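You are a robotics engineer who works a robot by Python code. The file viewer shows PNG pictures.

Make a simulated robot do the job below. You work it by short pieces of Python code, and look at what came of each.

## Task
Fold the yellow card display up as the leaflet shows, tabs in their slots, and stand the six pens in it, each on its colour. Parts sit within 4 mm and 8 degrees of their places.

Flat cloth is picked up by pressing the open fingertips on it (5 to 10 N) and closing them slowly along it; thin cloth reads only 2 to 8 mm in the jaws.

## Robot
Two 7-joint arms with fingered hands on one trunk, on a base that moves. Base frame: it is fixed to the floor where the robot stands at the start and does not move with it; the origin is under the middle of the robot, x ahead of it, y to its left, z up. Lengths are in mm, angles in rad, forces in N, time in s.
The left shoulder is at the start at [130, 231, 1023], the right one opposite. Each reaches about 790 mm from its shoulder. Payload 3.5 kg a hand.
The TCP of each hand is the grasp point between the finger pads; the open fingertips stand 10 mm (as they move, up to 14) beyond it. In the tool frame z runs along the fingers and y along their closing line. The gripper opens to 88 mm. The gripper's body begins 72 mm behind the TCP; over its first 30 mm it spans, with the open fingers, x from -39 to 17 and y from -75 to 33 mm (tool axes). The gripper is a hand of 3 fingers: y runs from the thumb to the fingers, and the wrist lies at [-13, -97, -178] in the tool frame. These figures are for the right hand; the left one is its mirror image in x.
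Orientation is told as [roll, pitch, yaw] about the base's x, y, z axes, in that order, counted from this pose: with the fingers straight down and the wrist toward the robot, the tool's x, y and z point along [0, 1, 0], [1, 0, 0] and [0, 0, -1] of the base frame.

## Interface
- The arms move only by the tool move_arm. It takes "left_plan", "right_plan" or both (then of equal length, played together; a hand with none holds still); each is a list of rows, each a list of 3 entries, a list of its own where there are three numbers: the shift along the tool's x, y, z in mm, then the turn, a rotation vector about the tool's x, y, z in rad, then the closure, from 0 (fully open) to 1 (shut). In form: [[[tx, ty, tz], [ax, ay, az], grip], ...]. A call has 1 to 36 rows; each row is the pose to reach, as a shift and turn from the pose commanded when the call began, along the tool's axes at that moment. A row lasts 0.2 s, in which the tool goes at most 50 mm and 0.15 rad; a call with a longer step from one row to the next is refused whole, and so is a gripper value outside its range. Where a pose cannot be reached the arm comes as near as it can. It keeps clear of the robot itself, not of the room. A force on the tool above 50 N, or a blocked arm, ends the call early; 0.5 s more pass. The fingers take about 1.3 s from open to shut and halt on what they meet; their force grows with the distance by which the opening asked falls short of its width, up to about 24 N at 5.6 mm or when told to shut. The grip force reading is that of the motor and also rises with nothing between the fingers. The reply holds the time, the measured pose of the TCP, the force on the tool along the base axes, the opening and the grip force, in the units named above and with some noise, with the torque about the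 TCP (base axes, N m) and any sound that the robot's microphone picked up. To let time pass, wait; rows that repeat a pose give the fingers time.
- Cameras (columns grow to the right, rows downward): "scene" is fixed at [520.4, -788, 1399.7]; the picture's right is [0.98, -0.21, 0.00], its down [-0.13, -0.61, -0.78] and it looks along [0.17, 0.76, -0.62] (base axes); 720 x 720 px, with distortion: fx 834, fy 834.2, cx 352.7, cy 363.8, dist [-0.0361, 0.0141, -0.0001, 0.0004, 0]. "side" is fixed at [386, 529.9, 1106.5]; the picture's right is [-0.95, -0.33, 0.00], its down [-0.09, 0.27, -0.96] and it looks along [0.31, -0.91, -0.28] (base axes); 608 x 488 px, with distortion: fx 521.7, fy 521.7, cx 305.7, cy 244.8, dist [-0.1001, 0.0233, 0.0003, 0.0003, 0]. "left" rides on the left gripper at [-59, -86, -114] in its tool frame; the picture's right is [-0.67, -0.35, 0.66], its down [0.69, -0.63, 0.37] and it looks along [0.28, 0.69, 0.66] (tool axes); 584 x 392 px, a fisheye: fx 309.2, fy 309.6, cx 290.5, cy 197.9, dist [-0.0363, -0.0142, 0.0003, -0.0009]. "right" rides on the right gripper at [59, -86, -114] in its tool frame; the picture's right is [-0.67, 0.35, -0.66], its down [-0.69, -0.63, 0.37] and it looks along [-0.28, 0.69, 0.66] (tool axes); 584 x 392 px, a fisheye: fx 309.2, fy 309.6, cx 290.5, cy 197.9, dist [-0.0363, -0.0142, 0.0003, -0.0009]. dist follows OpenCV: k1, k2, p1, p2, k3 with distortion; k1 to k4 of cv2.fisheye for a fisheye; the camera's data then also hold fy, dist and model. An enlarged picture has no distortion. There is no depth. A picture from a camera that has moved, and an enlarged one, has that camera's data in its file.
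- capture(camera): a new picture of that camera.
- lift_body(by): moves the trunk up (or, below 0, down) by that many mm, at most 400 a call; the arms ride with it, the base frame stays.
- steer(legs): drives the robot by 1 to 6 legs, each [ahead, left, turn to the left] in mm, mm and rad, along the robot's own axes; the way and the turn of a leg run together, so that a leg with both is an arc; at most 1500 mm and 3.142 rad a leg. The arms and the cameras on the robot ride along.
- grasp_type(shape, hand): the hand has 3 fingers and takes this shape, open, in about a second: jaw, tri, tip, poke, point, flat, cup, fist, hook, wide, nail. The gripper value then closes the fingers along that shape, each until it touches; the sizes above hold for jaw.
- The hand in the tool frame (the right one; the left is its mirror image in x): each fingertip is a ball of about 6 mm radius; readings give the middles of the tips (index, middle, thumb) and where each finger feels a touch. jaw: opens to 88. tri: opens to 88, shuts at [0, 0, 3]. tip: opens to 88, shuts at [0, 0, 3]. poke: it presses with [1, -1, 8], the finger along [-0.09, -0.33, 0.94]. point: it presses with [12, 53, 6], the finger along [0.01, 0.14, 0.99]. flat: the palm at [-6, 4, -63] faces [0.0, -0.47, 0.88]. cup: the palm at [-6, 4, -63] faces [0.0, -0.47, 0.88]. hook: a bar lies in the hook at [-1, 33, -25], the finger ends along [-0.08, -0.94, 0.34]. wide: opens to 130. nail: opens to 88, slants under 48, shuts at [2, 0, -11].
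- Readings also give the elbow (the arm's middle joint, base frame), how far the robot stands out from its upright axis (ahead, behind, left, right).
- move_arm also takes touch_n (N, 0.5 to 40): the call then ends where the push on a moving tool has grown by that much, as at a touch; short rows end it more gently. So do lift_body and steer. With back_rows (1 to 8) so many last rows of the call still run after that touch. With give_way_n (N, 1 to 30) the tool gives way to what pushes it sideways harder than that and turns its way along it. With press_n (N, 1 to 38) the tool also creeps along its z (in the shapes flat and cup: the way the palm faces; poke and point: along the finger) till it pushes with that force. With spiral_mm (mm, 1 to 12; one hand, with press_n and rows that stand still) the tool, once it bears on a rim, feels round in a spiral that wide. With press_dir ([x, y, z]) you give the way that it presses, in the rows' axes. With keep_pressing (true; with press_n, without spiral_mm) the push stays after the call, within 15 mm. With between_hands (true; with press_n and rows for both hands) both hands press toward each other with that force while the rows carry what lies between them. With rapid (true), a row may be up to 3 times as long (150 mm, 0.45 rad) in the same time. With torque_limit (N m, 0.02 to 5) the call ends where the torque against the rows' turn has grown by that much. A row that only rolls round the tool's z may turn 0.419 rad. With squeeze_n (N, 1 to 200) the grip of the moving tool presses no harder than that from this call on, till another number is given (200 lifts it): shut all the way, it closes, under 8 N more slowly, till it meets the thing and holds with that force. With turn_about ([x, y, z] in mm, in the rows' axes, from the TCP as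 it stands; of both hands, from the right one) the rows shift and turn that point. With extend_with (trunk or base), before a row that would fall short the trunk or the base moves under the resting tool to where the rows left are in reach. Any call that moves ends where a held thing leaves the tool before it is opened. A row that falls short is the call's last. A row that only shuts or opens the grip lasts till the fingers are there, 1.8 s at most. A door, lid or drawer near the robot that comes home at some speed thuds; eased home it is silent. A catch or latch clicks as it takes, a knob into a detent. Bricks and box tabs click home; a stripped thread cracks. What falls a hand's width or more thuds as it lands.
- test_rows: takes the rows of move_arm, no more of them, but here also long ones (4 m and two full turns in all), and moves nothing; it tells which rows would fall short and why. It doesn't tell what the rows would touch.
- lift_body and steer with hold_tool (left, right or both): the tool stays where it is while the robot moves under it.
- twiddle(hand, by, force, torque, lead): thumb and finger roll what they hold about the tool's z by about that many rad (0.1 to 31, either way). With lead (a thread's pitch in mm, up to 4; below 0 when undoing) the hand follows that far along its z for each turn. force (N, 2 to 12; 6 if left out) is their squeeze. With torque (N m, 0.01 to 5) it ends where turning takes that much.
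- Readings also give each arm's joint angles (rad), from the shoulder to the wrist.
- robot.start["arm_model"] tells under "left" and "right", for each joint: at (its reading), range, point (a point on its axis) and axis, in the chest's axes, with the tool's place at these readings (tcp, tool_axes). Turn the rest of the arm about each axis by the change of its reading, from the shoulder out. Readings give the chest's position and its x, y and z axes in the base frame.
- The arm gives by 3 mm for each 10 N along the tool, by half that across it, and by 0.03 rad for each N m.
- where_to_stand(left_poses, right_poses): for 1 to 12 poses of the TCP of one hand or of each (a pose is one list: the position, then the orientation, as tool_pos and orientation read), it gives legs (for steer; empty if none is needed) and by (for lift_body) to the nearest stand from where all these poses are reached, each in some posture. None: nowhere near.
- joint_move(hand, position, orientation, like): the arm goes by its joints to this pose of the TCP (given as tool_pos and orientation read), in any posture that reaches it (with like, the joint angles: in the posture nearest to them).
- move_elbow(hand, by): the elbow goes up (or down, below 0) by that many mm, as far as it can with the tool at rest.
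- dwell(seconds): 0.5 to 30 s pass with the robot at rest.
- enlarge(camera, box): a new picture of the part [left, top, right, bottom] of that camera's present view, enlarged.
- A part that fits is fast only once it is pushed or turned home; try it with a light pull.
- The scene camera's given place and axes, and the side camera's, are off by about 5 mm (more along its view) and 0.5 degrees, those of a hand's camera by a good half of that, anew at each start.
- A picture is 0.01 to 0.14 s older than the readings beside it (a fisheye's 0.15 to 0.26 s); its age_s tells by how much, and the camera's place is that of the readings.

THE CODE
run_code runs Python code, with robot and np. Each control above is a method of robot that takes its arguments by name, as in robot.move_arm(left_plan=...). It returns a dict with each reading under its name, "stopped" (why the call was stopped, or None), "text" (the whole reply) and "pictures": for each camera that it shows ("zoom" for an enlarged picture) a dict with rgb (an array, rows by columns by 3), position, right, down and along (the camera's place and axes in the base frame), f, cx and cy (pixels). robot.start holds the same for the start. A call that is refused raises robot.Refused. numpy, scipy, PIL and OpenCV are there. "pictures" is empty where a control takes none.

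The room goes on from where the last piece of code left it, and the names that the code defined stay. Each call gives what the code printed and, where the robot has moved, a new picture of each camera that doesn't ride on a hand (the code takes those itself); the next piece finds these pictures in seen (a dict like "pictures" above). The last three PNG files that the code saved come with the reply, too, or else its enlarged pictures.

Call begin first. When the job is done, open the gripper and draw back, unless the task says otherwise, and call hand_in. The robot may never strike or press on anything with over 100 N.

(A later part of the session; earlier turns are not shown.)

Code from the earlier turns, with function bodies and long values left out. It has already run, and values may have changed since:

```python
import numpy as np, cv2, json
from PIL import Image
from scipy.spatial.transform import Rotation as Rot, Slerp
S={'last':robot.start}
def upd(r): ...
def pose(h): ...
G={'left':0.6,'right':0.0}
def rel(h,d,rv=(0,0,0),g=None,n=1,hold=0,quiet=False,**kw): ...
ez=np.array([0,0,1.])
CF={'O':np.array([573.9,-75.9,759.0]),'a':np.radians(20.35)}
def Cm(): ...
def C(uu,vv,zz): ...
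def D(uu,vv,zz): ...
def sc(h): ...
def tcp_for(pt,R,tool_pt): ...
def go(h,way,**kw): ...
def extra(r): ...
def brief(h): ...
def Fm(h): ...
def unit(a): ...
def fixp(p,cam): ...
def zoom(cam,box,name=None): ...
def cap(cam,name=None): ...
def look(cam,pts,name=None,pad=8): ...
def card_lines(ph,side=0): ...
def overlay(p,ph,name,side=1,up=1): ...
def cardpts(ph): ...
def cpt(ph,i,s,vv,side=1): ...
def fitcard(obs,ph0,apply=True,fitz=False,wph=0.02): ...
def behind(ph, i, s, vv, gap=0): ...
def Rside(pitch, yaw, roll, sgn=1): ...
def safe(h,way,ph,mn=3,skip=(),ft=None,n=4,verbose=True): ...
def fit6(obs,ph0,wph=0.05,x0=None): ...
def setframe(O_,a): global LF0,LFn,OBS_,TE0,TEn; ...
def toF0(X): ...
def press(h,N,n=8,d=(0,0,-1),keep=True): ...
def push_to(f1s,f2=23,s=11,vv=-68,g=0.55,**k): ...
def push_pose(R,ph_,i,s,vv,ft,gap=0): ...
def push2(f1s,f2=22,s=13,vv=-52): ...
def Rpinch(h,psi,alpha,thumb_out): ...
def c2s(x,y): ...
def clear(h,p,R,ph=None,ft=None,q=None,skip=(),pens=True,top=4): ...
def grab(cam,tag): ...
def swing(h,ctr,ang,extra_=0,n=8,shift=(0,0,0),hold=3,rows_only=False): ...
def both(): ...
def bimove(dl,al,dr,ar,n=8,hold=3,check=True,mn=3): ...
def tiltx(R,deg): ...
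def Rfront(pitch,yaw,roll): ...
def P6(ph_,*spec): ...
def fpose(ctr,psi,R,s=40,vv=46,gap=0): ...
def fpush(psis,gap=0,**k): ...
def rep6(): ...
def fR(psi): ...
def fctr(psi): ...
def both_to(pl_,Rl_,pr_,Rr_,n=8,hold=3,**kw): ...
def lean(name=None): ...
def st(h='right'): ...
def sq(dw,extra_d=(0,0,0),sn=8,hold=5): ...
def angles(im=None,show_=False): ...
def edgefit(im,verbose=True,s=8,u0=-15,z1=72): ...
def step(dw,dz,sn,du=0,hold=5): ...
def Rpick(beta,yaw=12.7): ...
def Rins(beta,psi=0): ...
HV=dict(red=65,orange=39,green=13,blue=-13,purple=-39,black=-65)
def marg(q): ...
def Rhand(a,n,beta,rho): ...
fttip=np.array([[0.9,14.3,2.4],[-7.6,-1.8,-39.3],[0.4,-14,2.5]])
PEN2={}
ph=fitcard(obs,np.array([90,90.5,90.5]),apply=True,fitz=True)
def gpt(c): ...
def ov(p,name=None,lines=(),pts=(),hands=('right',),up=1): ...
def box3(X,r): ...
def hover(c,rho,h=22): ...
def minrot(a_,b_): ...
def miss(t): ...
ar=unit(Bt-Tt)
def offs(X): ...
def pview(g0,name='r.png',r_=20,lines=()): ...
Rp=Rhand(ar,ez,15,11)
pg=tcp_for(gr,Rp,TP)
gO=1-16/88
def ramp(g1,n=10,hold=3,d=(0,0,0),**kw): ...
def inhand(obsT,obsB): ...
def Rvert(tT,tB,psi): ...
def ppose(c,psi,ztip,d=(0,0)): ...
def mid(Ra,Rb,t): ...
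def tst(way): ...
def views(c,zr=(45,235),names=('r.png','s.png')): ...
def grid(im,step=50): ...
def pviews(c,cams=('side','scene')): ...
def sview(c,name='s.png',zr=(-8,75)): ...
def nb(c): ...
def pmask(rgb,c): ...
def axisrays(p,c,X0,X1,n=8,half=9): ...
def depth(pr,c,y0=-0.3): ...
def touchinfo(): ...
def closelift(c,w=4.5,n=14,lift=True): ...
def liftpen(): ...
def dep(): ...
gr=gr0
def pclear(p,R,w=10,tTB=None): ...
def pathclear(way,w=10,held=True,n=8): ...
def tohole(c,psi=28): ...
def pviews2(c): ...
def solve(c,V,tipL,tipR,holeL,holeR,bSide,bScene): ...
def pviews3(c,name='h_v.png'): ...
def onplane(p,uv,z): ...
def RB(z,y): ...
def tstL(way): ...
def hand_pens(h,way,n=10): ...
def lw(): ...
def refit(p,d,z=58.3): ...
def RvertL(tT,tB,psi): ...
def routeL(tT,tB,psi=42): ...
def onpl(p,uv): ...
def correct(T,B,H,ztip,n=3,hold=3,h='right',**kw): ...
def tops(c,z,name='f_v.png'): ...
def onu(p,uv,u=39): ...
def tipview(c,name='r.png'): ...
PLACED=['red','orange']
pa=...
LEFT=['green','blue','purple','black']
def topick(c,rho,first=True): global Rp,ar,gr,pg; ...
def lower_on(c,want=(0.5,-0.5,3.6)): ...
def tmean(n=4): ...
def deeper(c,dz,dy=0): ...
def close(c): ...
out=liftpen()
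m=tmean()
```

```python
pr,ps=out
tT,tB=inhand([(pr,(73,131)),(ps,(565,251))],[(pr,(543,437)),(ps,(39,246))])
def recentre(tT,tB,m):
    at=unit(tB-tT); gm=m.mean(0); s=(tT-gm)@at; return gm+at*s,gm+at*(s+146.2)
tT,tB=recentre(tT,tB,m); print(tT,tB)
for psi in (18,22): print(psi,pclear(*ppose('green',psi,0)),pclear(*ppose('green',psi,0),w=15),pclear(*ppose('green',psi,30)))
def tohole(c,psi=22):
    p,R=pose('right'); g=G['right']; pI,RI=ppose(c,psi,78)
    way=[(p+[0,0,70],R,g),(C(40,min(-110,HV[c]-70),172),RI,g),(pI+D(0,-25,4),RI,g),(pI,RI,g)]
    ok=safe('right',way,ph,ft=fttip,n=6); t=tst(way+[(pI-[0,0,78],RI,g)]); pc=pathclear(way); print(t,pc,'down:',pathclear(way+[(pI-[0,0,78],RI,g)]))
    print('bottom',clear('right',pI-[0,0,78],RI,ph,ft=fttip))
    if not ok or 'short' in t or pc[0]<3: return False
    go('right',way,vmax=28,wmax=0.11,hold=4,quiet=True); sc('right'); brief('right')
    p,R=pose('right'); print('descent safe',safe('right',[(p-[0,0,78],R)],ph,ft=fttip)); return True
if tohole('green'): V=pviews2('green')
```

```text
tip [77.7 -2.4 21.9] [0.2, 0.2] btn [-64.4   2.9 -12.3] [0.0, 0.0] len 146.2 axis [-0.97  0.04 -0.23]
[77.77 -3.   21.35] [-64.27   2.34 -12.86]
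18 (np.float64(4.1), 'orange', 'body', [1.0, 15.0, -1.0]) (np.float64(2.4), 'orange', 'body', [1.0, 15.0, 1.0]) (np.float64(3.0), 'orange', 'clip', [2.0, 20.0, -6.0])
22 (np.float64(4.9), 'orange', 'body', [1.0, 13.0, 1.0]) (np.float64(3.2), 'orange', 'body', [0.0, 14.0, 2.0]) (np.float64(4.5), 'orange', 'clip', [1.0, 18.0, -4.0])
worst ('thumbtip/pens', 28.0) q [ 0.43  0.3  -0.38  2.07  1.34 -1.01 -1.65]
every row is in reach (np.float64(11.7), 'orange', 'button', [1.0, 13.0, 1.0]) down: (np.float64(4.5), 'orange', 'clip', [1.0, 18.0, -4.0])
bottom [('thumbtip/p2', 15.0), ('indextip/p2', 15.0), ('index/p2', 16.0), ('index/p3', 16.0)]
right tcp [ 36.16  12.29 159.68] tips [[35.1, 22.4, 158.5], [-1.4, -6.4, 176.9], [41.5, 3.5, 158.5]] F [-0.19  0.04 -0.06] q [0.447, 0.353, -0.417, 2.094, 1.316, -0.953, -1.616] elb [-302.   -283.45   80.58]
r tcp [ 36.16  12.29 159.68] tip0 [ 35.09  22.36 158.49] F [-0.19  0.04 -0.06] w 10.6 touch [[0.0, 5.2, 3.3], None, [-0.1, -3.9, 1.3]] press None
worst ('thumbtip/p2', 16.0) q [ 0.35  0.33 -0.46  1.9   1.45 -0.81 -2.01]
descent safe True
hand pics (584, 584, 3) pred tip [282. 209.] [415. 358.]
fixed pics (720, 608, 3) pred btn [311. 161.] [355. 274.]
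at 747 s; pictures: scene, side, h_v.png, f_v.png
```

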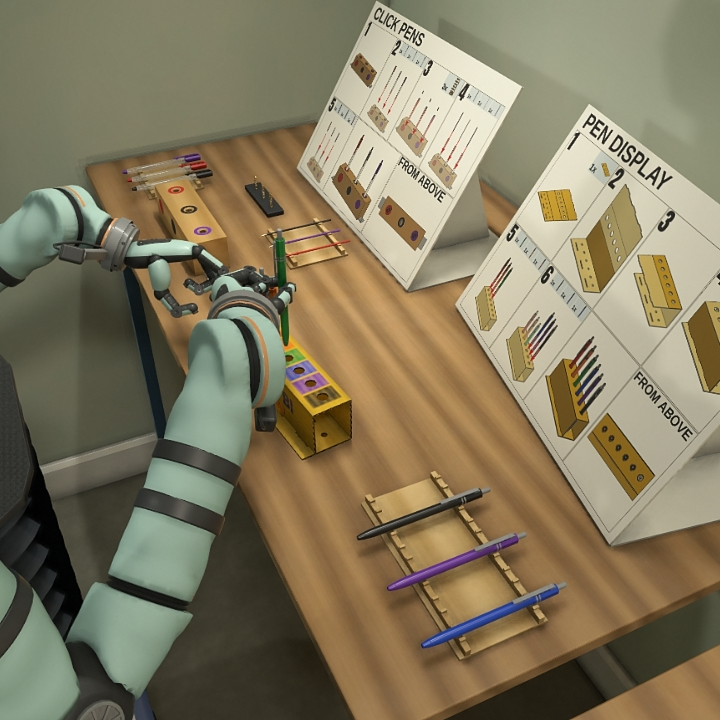

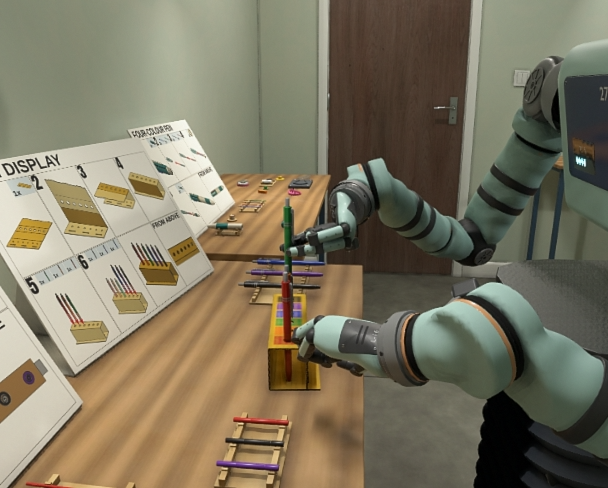

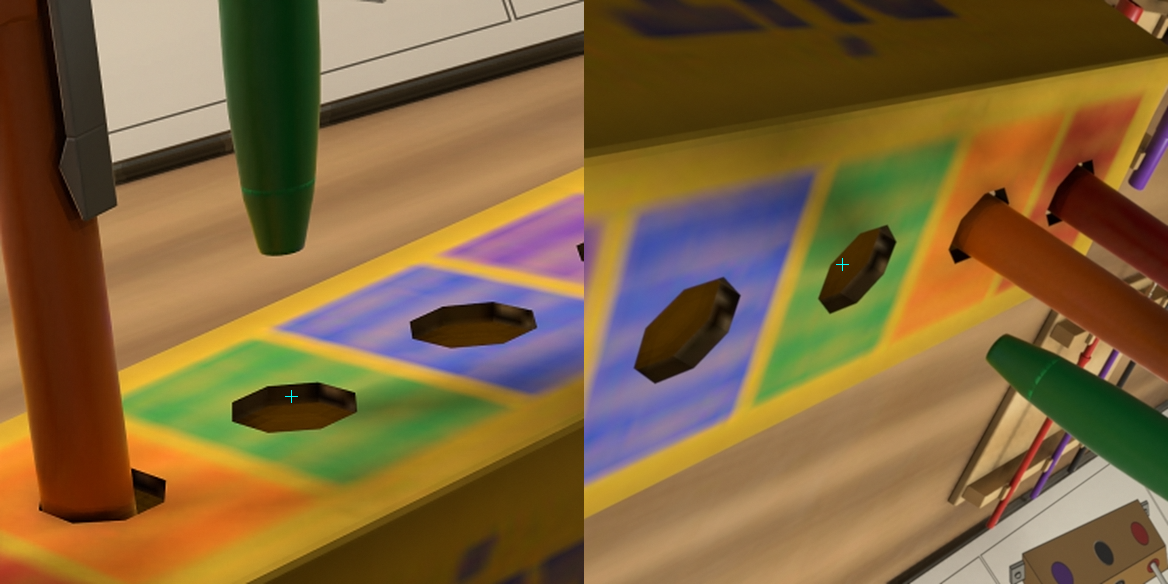

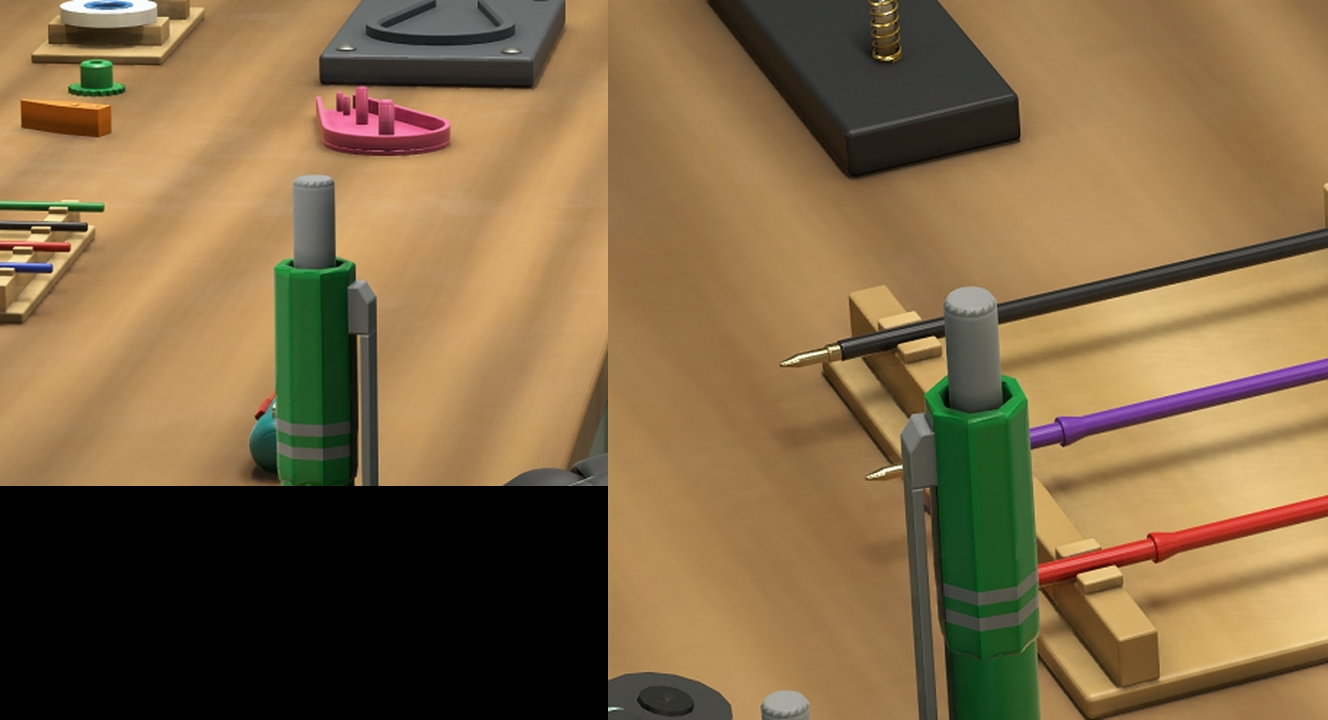

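```python
T,B,H=solve('green',V,(282,249),(413,347),(294,407),(273,269),(314,181),(362,300))
def correct(T,B,H,ztip,n=3,hold=3,h='right',spin=0,**kw):
    p,R=pose(h); dR=Rot.from_rotvec(ez*np.radians(spin)).as_matrix()@minrot(B-T,ez); Tn=np.r_[H[:2],CF['O'][2]+ztip]
    pn=Tn+dR@(p-T); rv=Rot.from_matrix(dR).as_rotvec(); print('shift',(Cm().T@(pn-p)).round(1),'turn',np.degrees(Cm().T@rv).round(1))
    return rel(h,pn-p,rv,n=n,hold=hold,quiet=True,**kw)
assert abs(np.linalg.norm(B-T)-146)<3
r=correct(T,B,H,65,n=4,hold=3,spin=11); brief('right')
def pv(c,zt):
    """views of the pen whose tip is at height zt"""
    H=C(39,HV[c],58); V={}
    V['left']=look('left',box3(H+[0,0,6],13),pad=2); V['right']=look('right',box3(H+[0,0,6],13),pad=2)
    Image.fromarray(np.hstack([ov(V['left'],pts=[H],hands=()),ov(V['right'],pts=[H],hands=())])).save('h_v.png')
    V.update(tops(c,zt+146.3)); return V
V=pv('green',65)
```

```text
T [37.7  14.98 76.59] [1.2, 1.2] H [38.46 13.92 58.35] [1.1, 1.1] 
T rel [38.26 14.17 76.55] B [ 38.63  12.13 222.57] [0.3, 0.3] len 146.0
shift [  0.7  -0.4 -11.5] turn [-0.8 -0.2 11. ]
r tcp [ 36.11  11.56 148.78] tip0 [ 33.17  21.23 147.43] F [-0.   -0.06  0.32] w 10.6 touch [[0.2, 5.5, 3.6], None, [0.2, -3.8, 1.6]] press None
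at 749 s; pictures: scene, side, h_v.png, f_v.png
```

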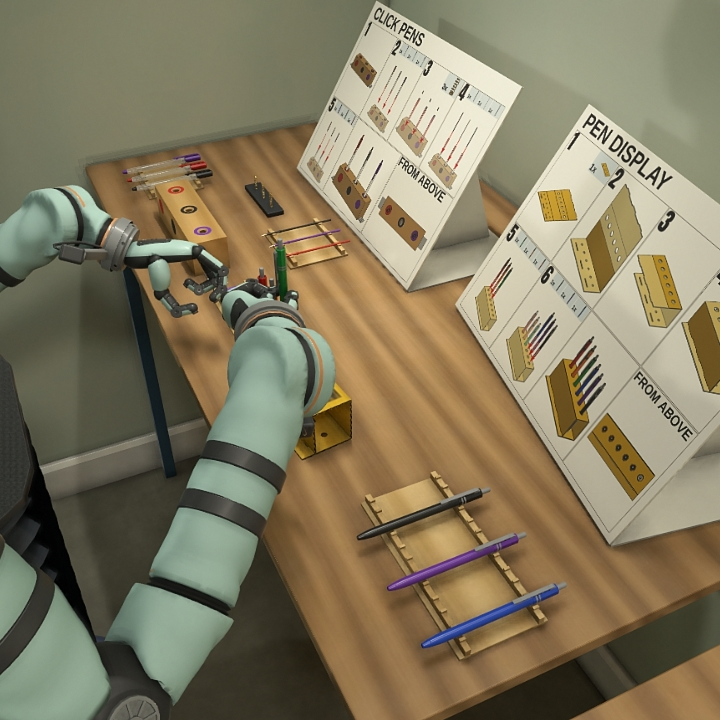

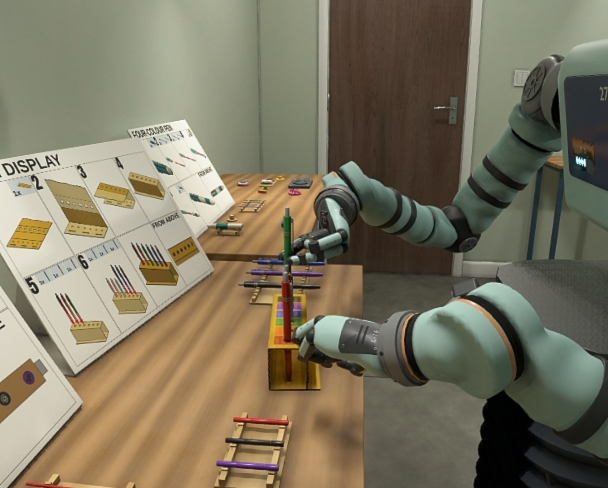

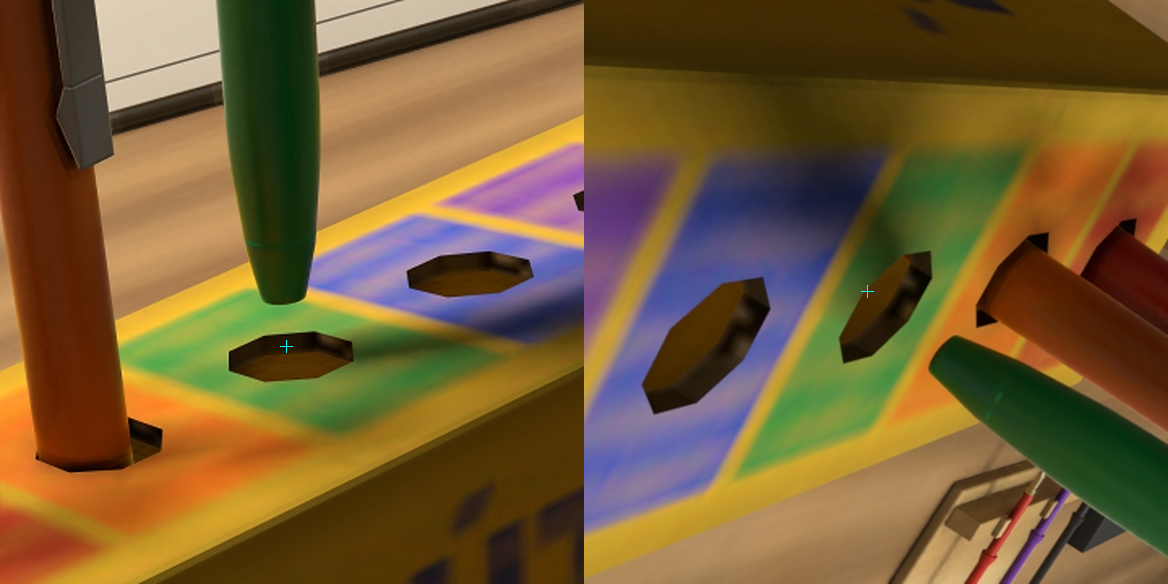

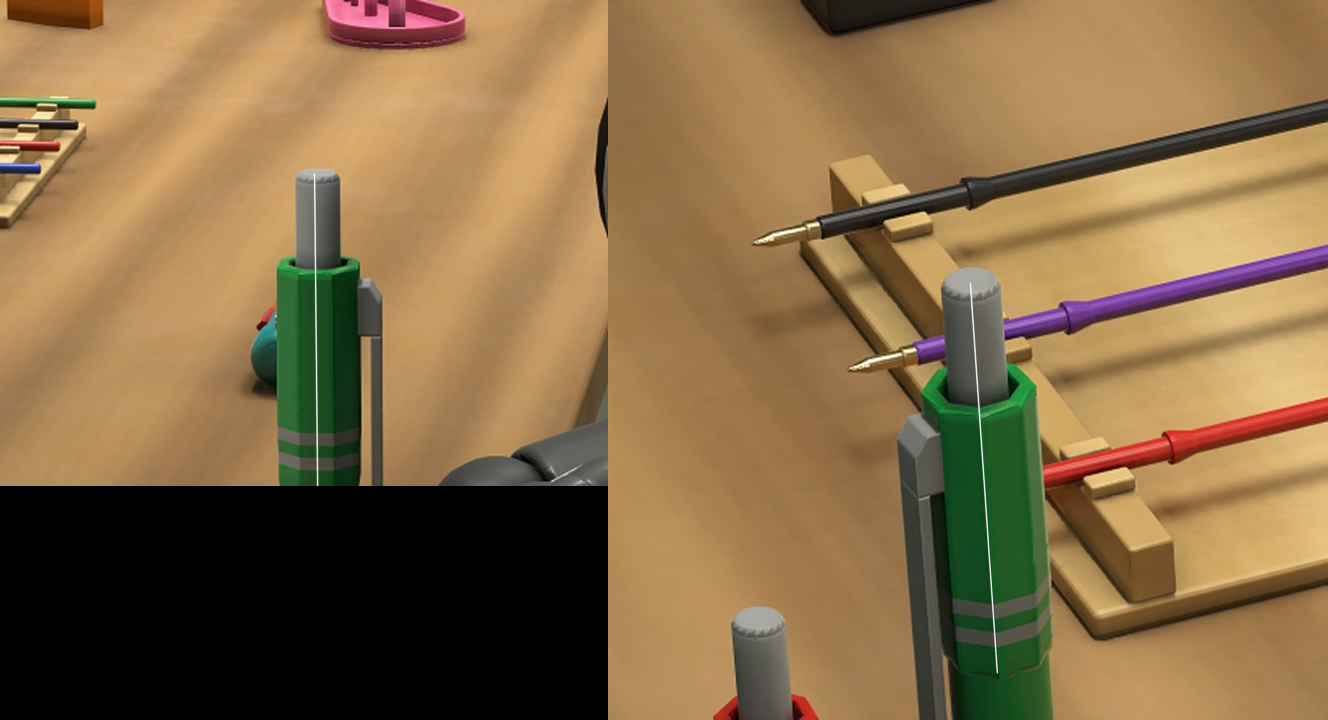

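```python
T,B,H=solve('green',V,(283,297),(358,354),(291,356),(301,306),(318,176),(363,282))
p,R=pose('right'); assert safe('right',[(p-[0,0,66],R)],ph,ft=fttip)
r=correct(T,B,H,55,n=3,hold=0); brief('right')
r=rel('right',(0,0,-45),n=11,hold=3,touch_n=1.2,quiet=True); brief('right')
V=pv('green',10)
pz=look('right',box3(C(39,-20,25),50),'r.png')
```

```text
T [39.51 13.42 65.06] [1.5, 1.5] H [38.72 13.64 58.54] [1.5, 1.5] 
T rel [39.79 12.86 64.82] B [ 38.95  13.07 211.06] [0.3, 0.3] len 146.2
worst ('camera/pens', 12.0) q [ 0.44  0.38 -0.44  1.81  1.78 -0.98 -2.17]
shift [-0.3  0.  -9.8] turn [0.1 0.3 0. ]
r tcp [ 36.68  11.68 137.58] tip0 [ 33.7   21.34 136.3 ] F [-0.7  -0.17  0.8 ] w 10.6 touch [[0.1, 5.3, 2.5], None, [0.1, -4.6, 2.0]] press None
r tcp [36.68 11.68 93.68] tip0 [33.7  21.34 92.4 ] F [ 0.27  0.01 -0.21] w 10.6 touch [[-0.3, 4.2, 2.6], None, [-0.4, -4.5, 1.8]] press None
at 753 s; pictures: scene, side, h_v.png, f_v.png, r.png
```

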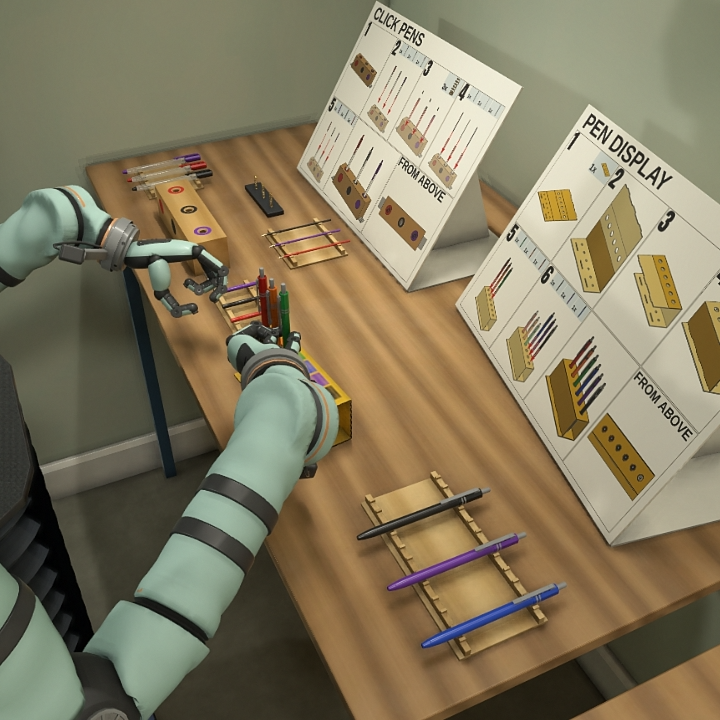

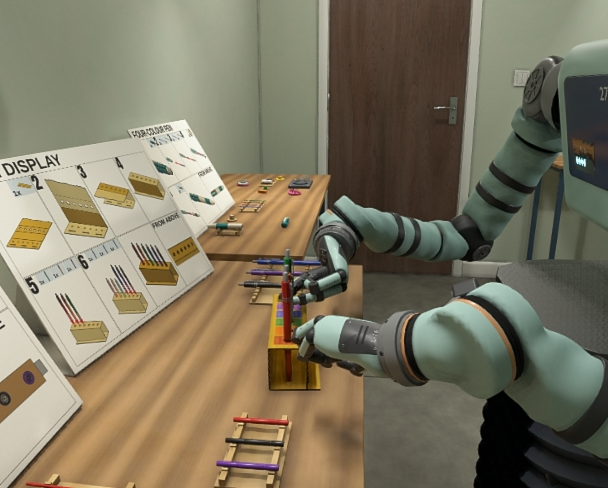

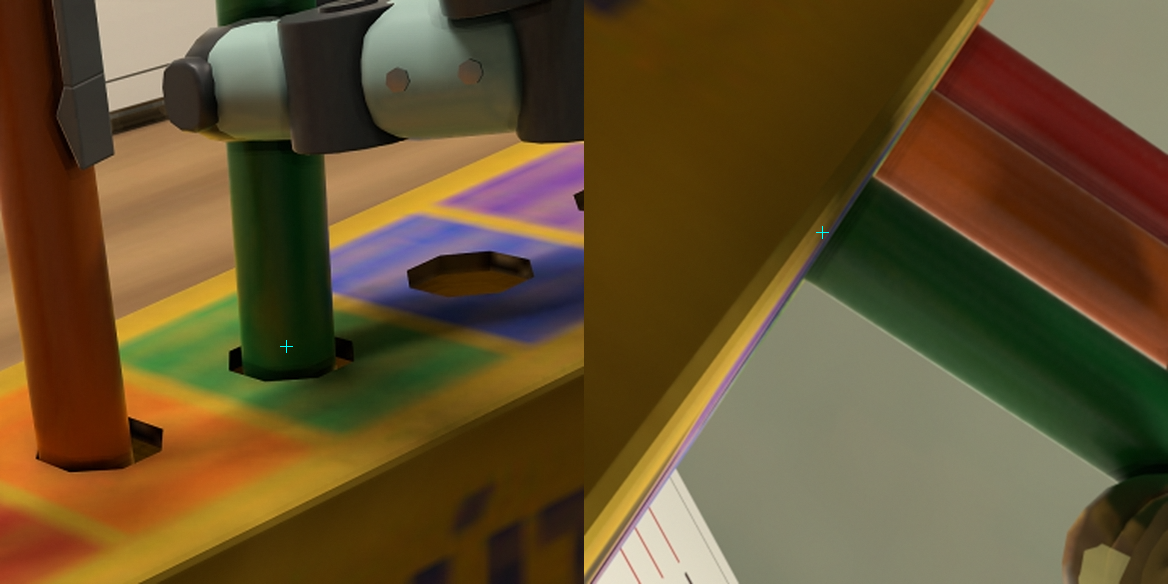

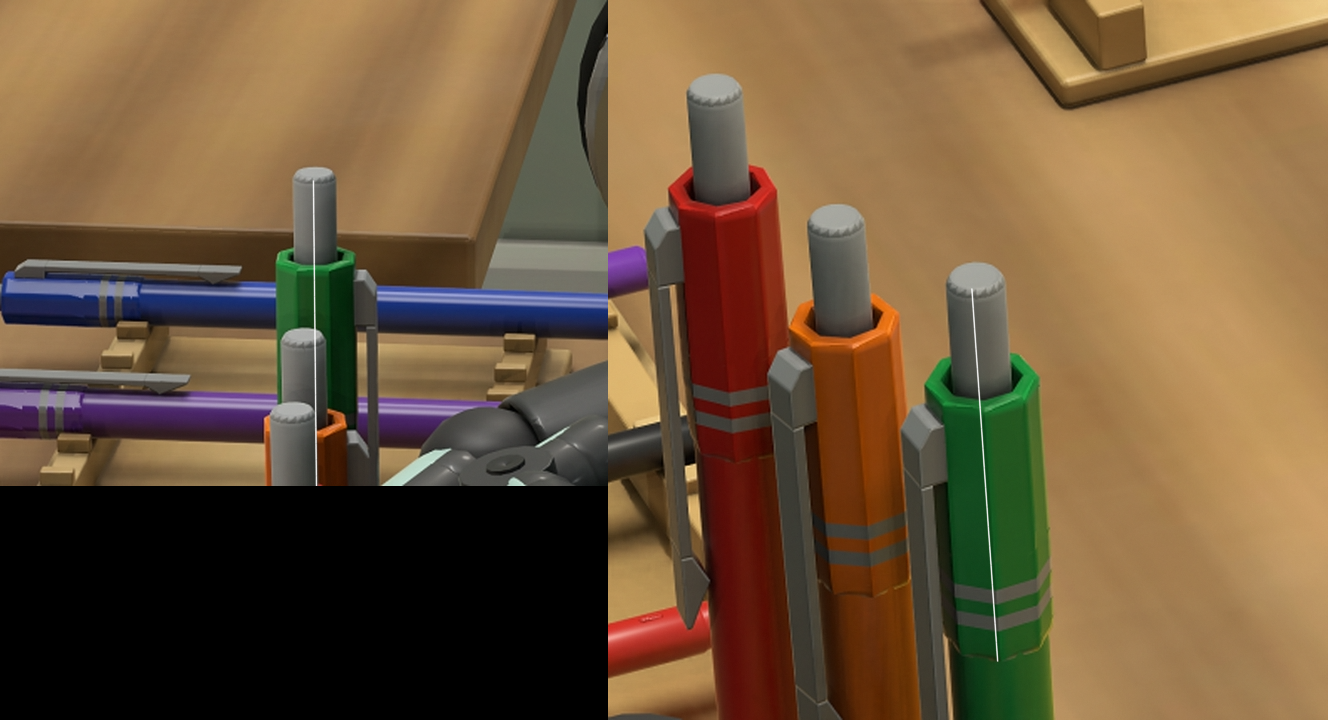

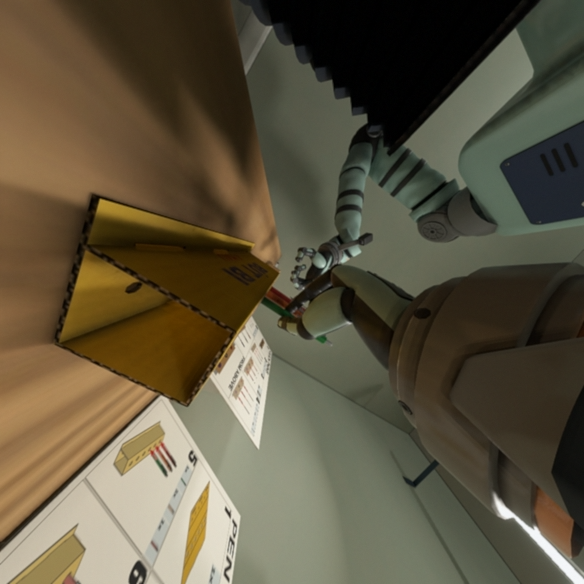

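```python
r=rel('right',(0,0,-11),n=9,hold=3,touch_n=1.0,quiet=True); brief('right')
V=tops('green',146.6)
```

```text
> stopped in row 11 (right hand): the force on the tool changed by as much as was asked; the commanded pose now lies on the row's line, as far along as the tool got
r tcp [35.91 11.32 83.28] tip0 [32.93 20.98 82.  ] F [0.13 0.75 0.88] w 9.6 touch [[0.6, 5.4, 2.8], None, [1.2, -4.0, 2.4]] press None
at 755 s; pictures: scene, side, f_v.png
```

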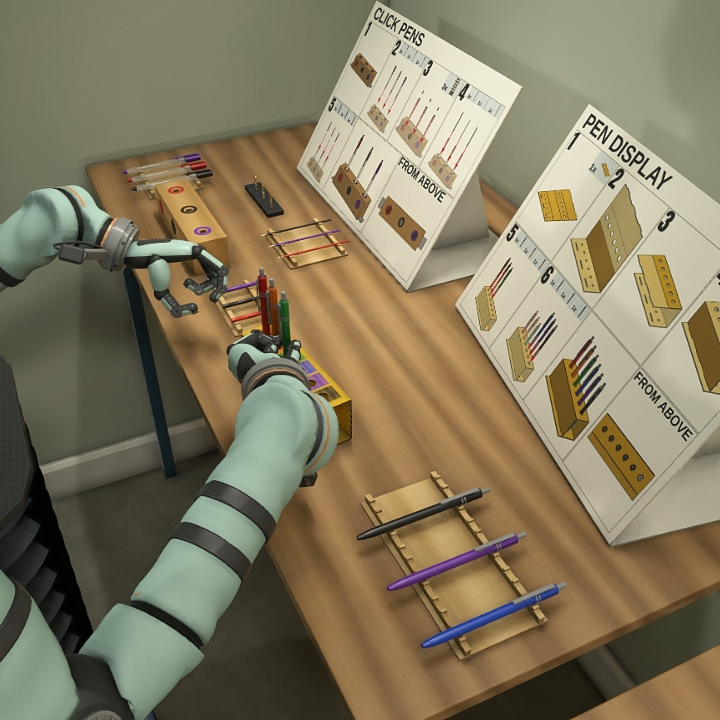

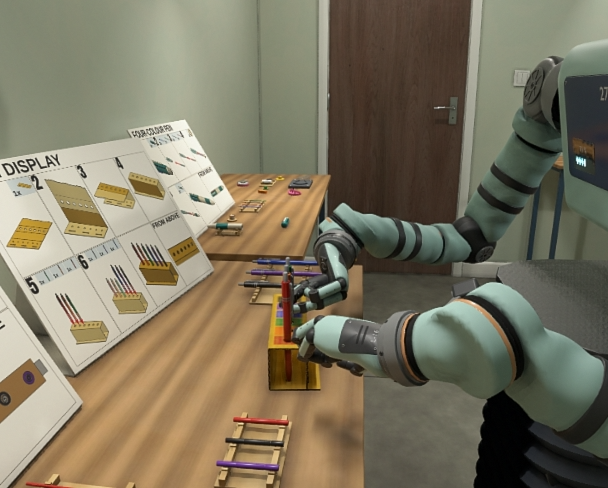

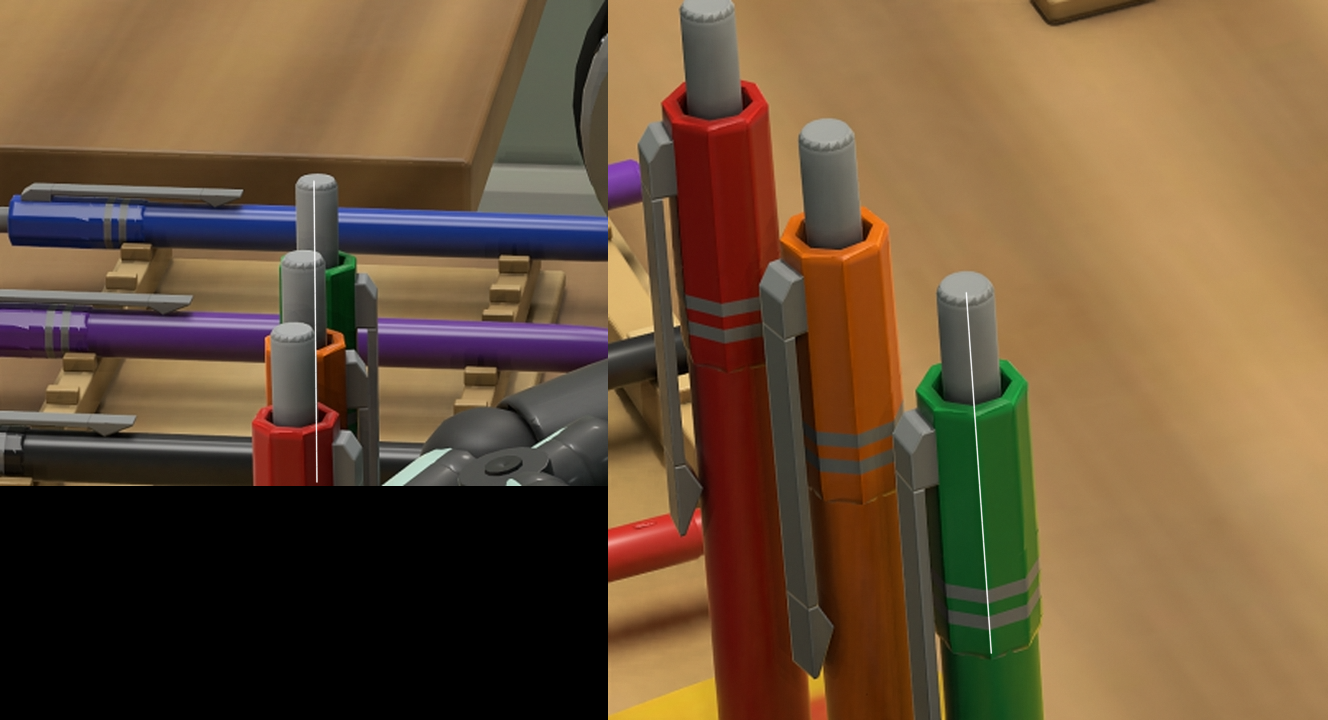

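```python
def release(c):
    p,R=pose('right')
    r=ramp(1-17/88,n=12,hold=3,d=-R[:,1]*0.8)
    r=rel('right',-R[:,2]*32+np.array([0,0,10]),n=6,hold=0,touch_n=2,quiet=True); brief('right')
    PLACED.append(c); LEFT.remove(c)
    p,R=pose('right'); way=[(p+D(0,-25,60),R,G['right']),(C(20,min(-130,HV[c]-90),175),R,1-22/88)]
    ok=safe('right',way,ph,ft=fttip); hp=pathclear(way,w=22,held=False); t=tst(way); print(hp,t)
    if ok and hp[0]>5 and 'short' not in t: go('right',way,quiet=True); return True
    return False
if release('green') and topick('blue',17):
    pr=lower_on('blue',want=(0.5,-0.5,2.8))
    pa=look('scene',np.array([C(u,v,z) for u in(0,70) for v in (-90,90) for z in (0,150)]),'a.png')
```

```text
t 758.5 gf 0.1 r tcp [36.57 11.08 82.78] tip0 [31.21 24.54 82.25] F [-0.16  0.44  0.17] w 17.9 touch None press None
    [0.3, 14.2, 2.9] [0.1, -14.9, 1.8]
r tcp [ 10.32  -6.04 100.38] tip0 [ 4.96  7.42 99.85] F [-0.15  0.16  0.5 ] w 17.9 touch None press None
worst ('camera/pens', 45.0) q [ 0.4   0.74 -0.15  1.97  2.22 -1.17 -2.05]
(np.float64(20.8), 'green', 'clip', [0.0, 17.0, 2.0]) every row is in reach
worst ('thumbtip/pens', 43.0) q [ 1.23  0.75 -0.56  0.23  2.81 -2.49 -0.82]
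right hand would fall short: row 9, 10 (row 9: the arm is stretched; short by 19.0 mm and 0.0 rad; the last pose is in reach with the trunk moved by -100.0 mm; with extend_with the robot looks for a place from which the rows are i (np.float64(128.7), 'indextip', 'green')
at 762 s; pictures: scene, side
```

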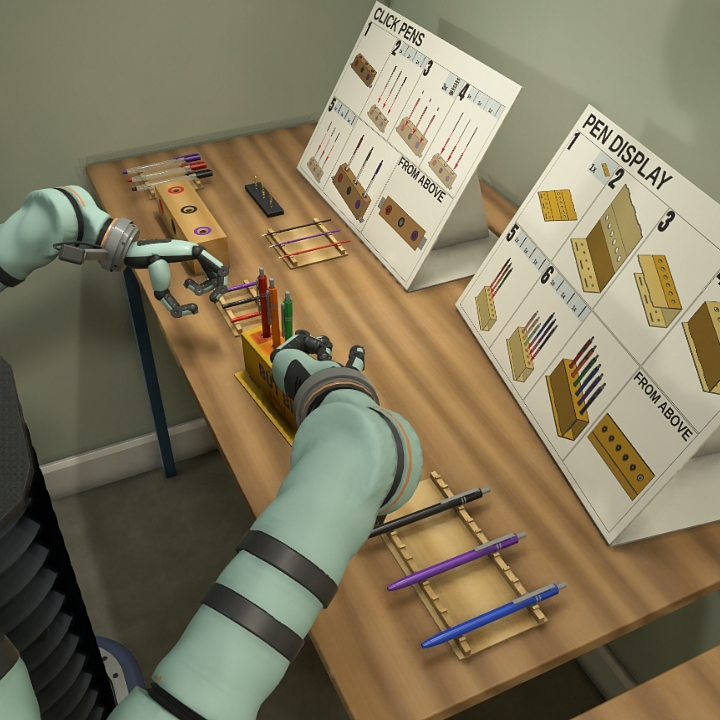

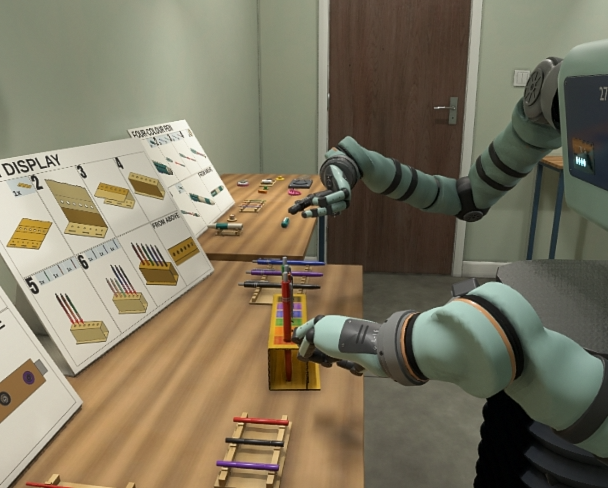

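```python
def topick(c,rho,beta=15,first=True,dry=False):
    global gr,ar,pg,Rp
    gr,ar=gpt(c); gr=gr-ar*1.0; Rp=Rhand(ar,ez,beta,rho); pg=tcp_for(gr,Rp,[0.5,-0.5,3.6]); g=1-22/88
    p,R=pose('right')
    way=([(C(50,-210,150),mid(R,Rp,0.5),g)] if first else [(p+[0,0,30],R,g)])+[(pg+[0,0,60],Rp,g),(pg+[0,0,23],Rp,g)]
    t=tst(way+[(pg+D(6,-4,-6),Rp,g)]); print(rho,beta,t[:90])
    if dry or 'short' in t: return 'short' not in t
    ok=safe('right',way[:2],ph,ft=fttip,n=5); hp=hand_pens('right',way)
    if not ok or hp[0]<8: return False
    go('right',way,hold=1,quiet=True); r=rel('right',(0,0,0),g=gO,hold=3,quiet=True); sc('right'); return True
for rho,beta in ((14,12),(12,11),(9,11),(6,11)):
    if topick('blue',rho,beta):
        pr=lower_on('blue',want=(0.5,-0.5,3.0))
        pa=look('scene',np.array([C(u,v,z) for u in(0,70) for v in (-90,90) for z in (0,150)]),'a.png'); break
```

```text
14 12 right hand would fall short: row 10 (row 10: the arm is stretched; short by 16.0 mm and 0.
12 11 right hand would fall short: row 10 (row 10: the arm is stretched; short by 6.0 mm and 0.0
9 11 every row is in reach
worst ('thumbtip/pens', 45.0) q [ 1.12  0.95 -0.81  0.72  2.78 -2.07 -0.89]
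right tcp [  51.92 -355.17   44.58] tips [[51.2, -341.3, 42.8], [66.0, -365.2, 81.1], [49.7, -370.0, 39.0]] F [0.28 0.06 0.02] q [1.054, 0.866, -0.651, 0.649, 2.642, -2.101, -0.932] elb [-186.44 -389.04  256.58]
r tcp [  50.01 -353.1    21.88] tip0 [  49.34 -339.26   20.1 ] F [-0.2  -0.3  -0.17] w 12.9 touch None press None
pen in tool [-1.  -1.6  4.1] [1.6, 13.2, 4.3] [-0.2, -15.7, 3.2]
n 8 w 7.9 pen depth z=6.7 if centred (dz/dy 1.47)
at 771 s; pictures: scene, side, r.png, s.png, a.png
```

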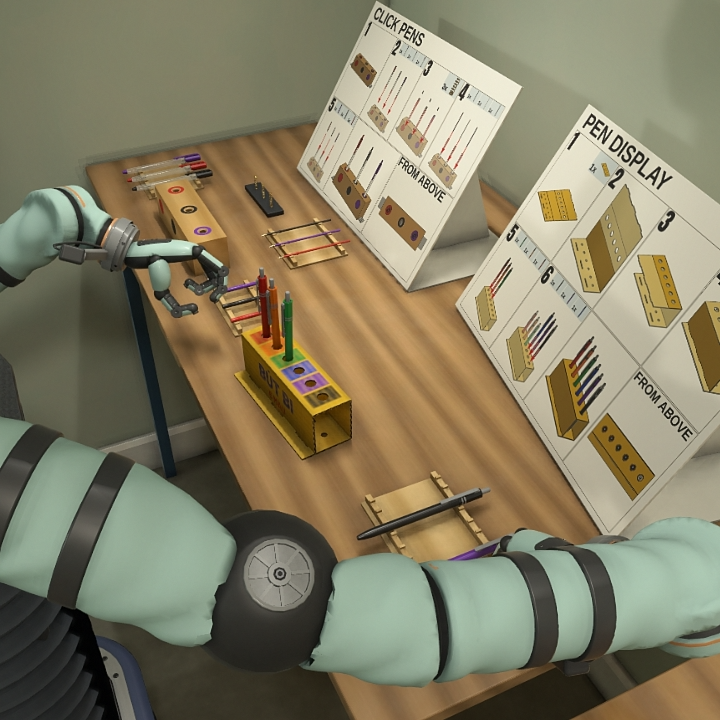

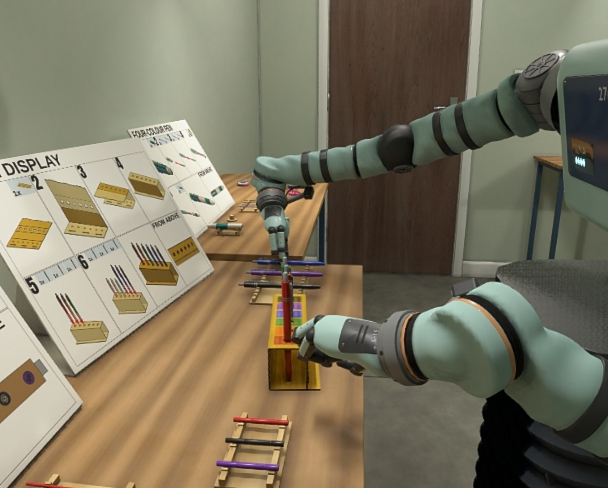

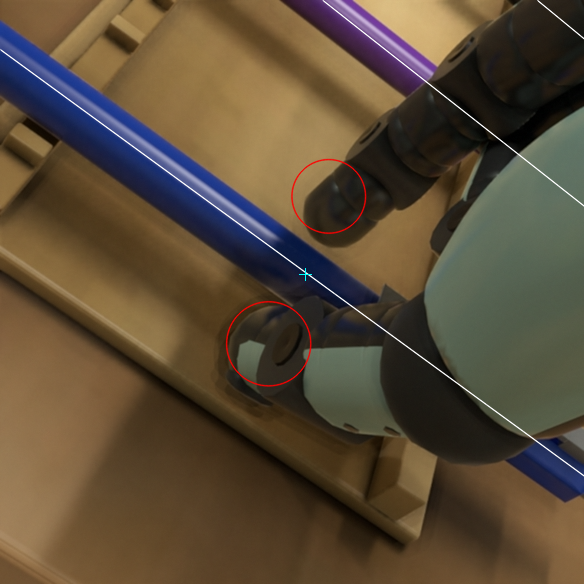

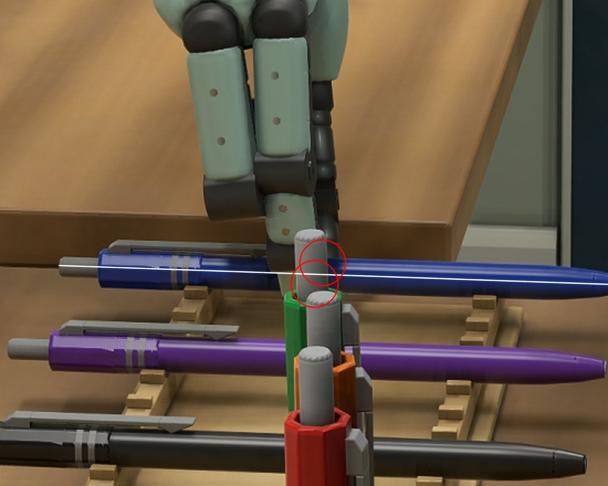

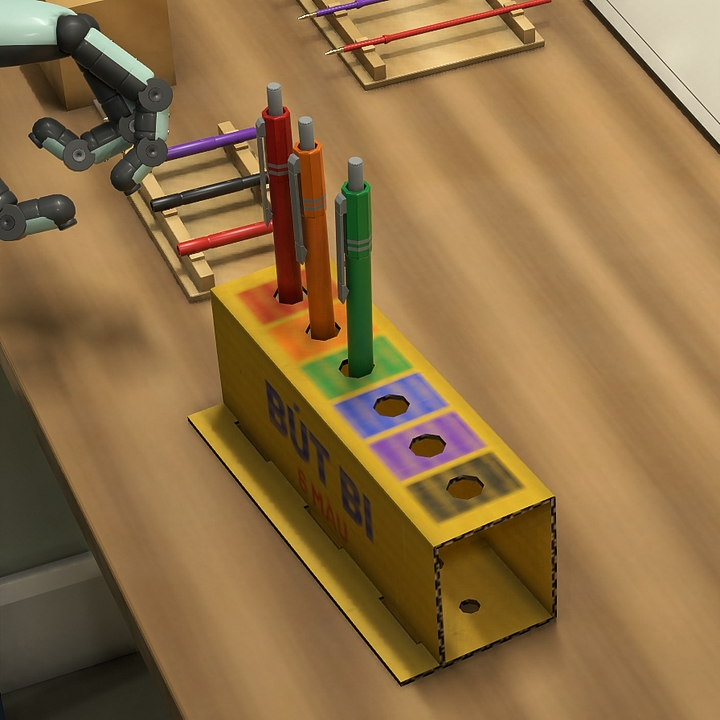

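```python
m=close('blue')
def good(m): return m is not None and 1.9<m[:,2].mean()<3.1 and m[0,1]-m[1,1]>9.3
if good(m):
    out=liftpen(); m=tmean()
```

```text
t 775.2 gf 1.1 r tcp [  50.01 -353.1    21.88] tip0 [  49.69 -343.65   19.85] F [ 0.06 -0.07  0.07] w 3.1 touch [[0.6, 5.2, 2.4], None, [-0.3, -5.0, 2.2]] press None
    [0.8, 8.9, 3.7] [0.5, -9.5, 2.9]
touch mean [[1.3, 5.0, 2.8], [0.3, -5.2, 1.6]] z 2.23 sep 10.2 balls [0.8, 8.9, 3.7] [0.6, -10.4, 1.5] w 5.5 gf 3.2
n 8 w 8.0 pen depth z=3.8 if centred (dz/dy 1.46)
r tcp [  50.12 -353.99   55.98] tip0 [  49.8  -344.54   53.95] F [ 0.03  0.26 -0.01] w 5.1 touch [[1.3, 4.3, 2.7], None, [-0.6, -5.0, 1.8]] press None
1.4
pred [[ 76. 113.]
 [548. 460.]] [[563. 258.]
 [ 46. 242.]]
touch mean [[0.8, 5.2, 2.2], [0.1, -4.6, 2.1]] z 2.16 sep 9.8 balls [0.8, 8.9, 3.7] [-0.8, -10.4, 3.0] w 3.1 gf 0.5
at 783 s; pictures: scene, side, r.png, s.png
```

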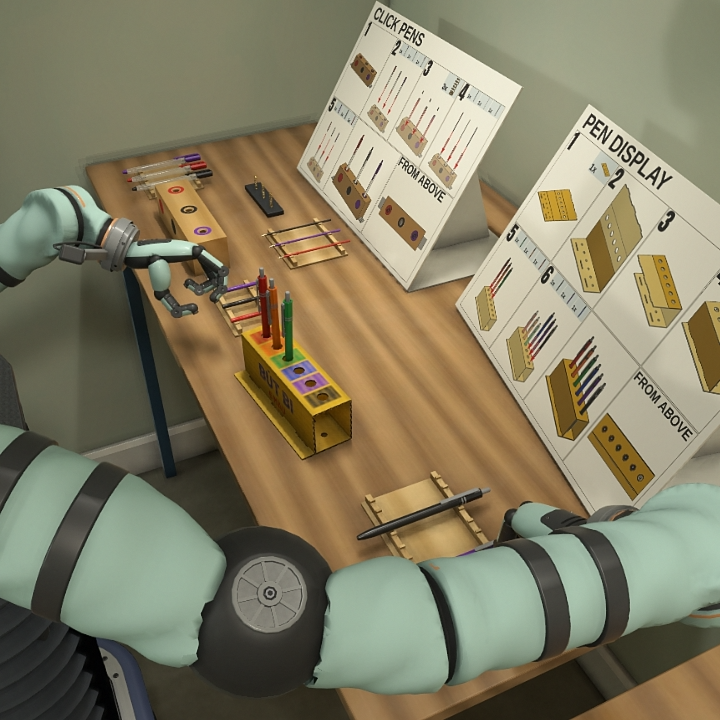

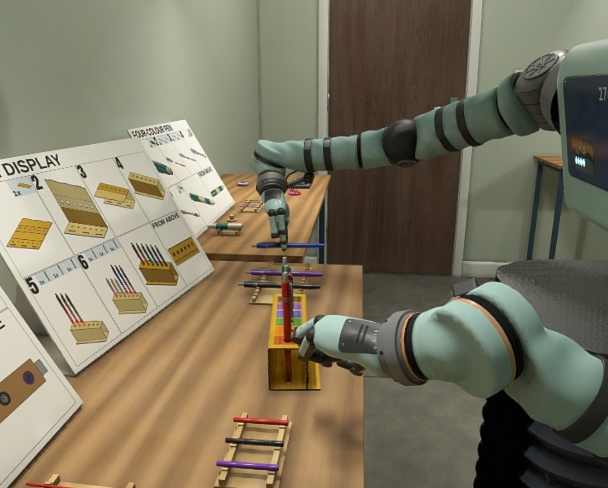

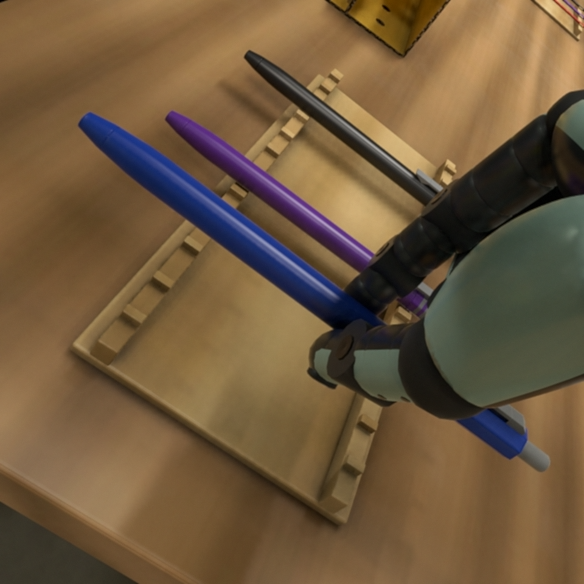

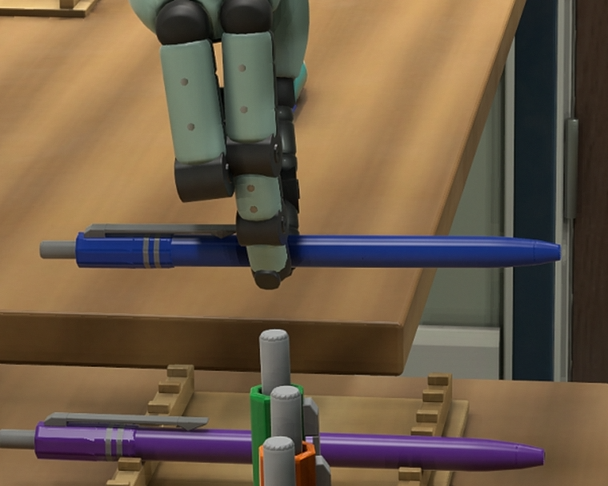

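```python
r=rel('right',(0,0,0),g=1,n=1,hold=4,squeeze_n=3,quiet=True); brief('right')
for i in range(2): m=tmean(3)
p,R=pose('right'); rows=[]
for d in ([8,0,0],[8,8,0],[0,8,-5],[0,0,0]): rows.append([(R.T@D(*d)).tolist(),[0,0,0],1.0])
r=upd(robot.move_arm(right_plan=rows*3+[rows[-1]]*2)); extra(r); m=tmean(4)
p,R=pose('right'); gc=p+R@np.array([0.5,0,2.5])
pr=look('right',np.array([gc-ar*88,gc+ar*72,gc+[0,0,20],gc-[0,0,15]])); ov(pr,'r.png',hands=())
ps=look('side',np.array([gc-ar*88,gc+ar*72,gc+[0,0,40],gc-[0,0,40]]),pad=3); ov(ps,'s.png',hands=());
```

```text
r tcp [  50.08 -354.08   55.98] tip0 [  49.66 -345.28   54.26] F [-0.08 -0.13  0.12] w 3.8 touch [[0.0, 4.2, 1.6], None, [-0.7, -4.6, 2.0]] press None
touch mean [[1.3, 3.9, 1.9], [-0.2, -5.2, 2.3]] z 2.10 sep 9.0 balls [0.9, 8.3, 3.3] [0.3, -9.1, 3.1] w 3.8 gf 3.2
touch mean [[1.4, 4.0, 2.0], [0.1, -5.4, 1.9]] z 1.95 sep 9.4 balls [0.9, 8.3, 3.3] [0.3, -9.1, 3.1] w 3.8 gf 3.2
touch mean [[1.0, 4.1, 2.0], [0.4, -5.2, 2.0]] z 2.01 sep 9.3 balls [0.9, 8.3, 3.3] [0.3, -9.1, 3.1] w 3.8 gf 3.0
at 792 s; pictures: scene, side, r.png, s.png
```

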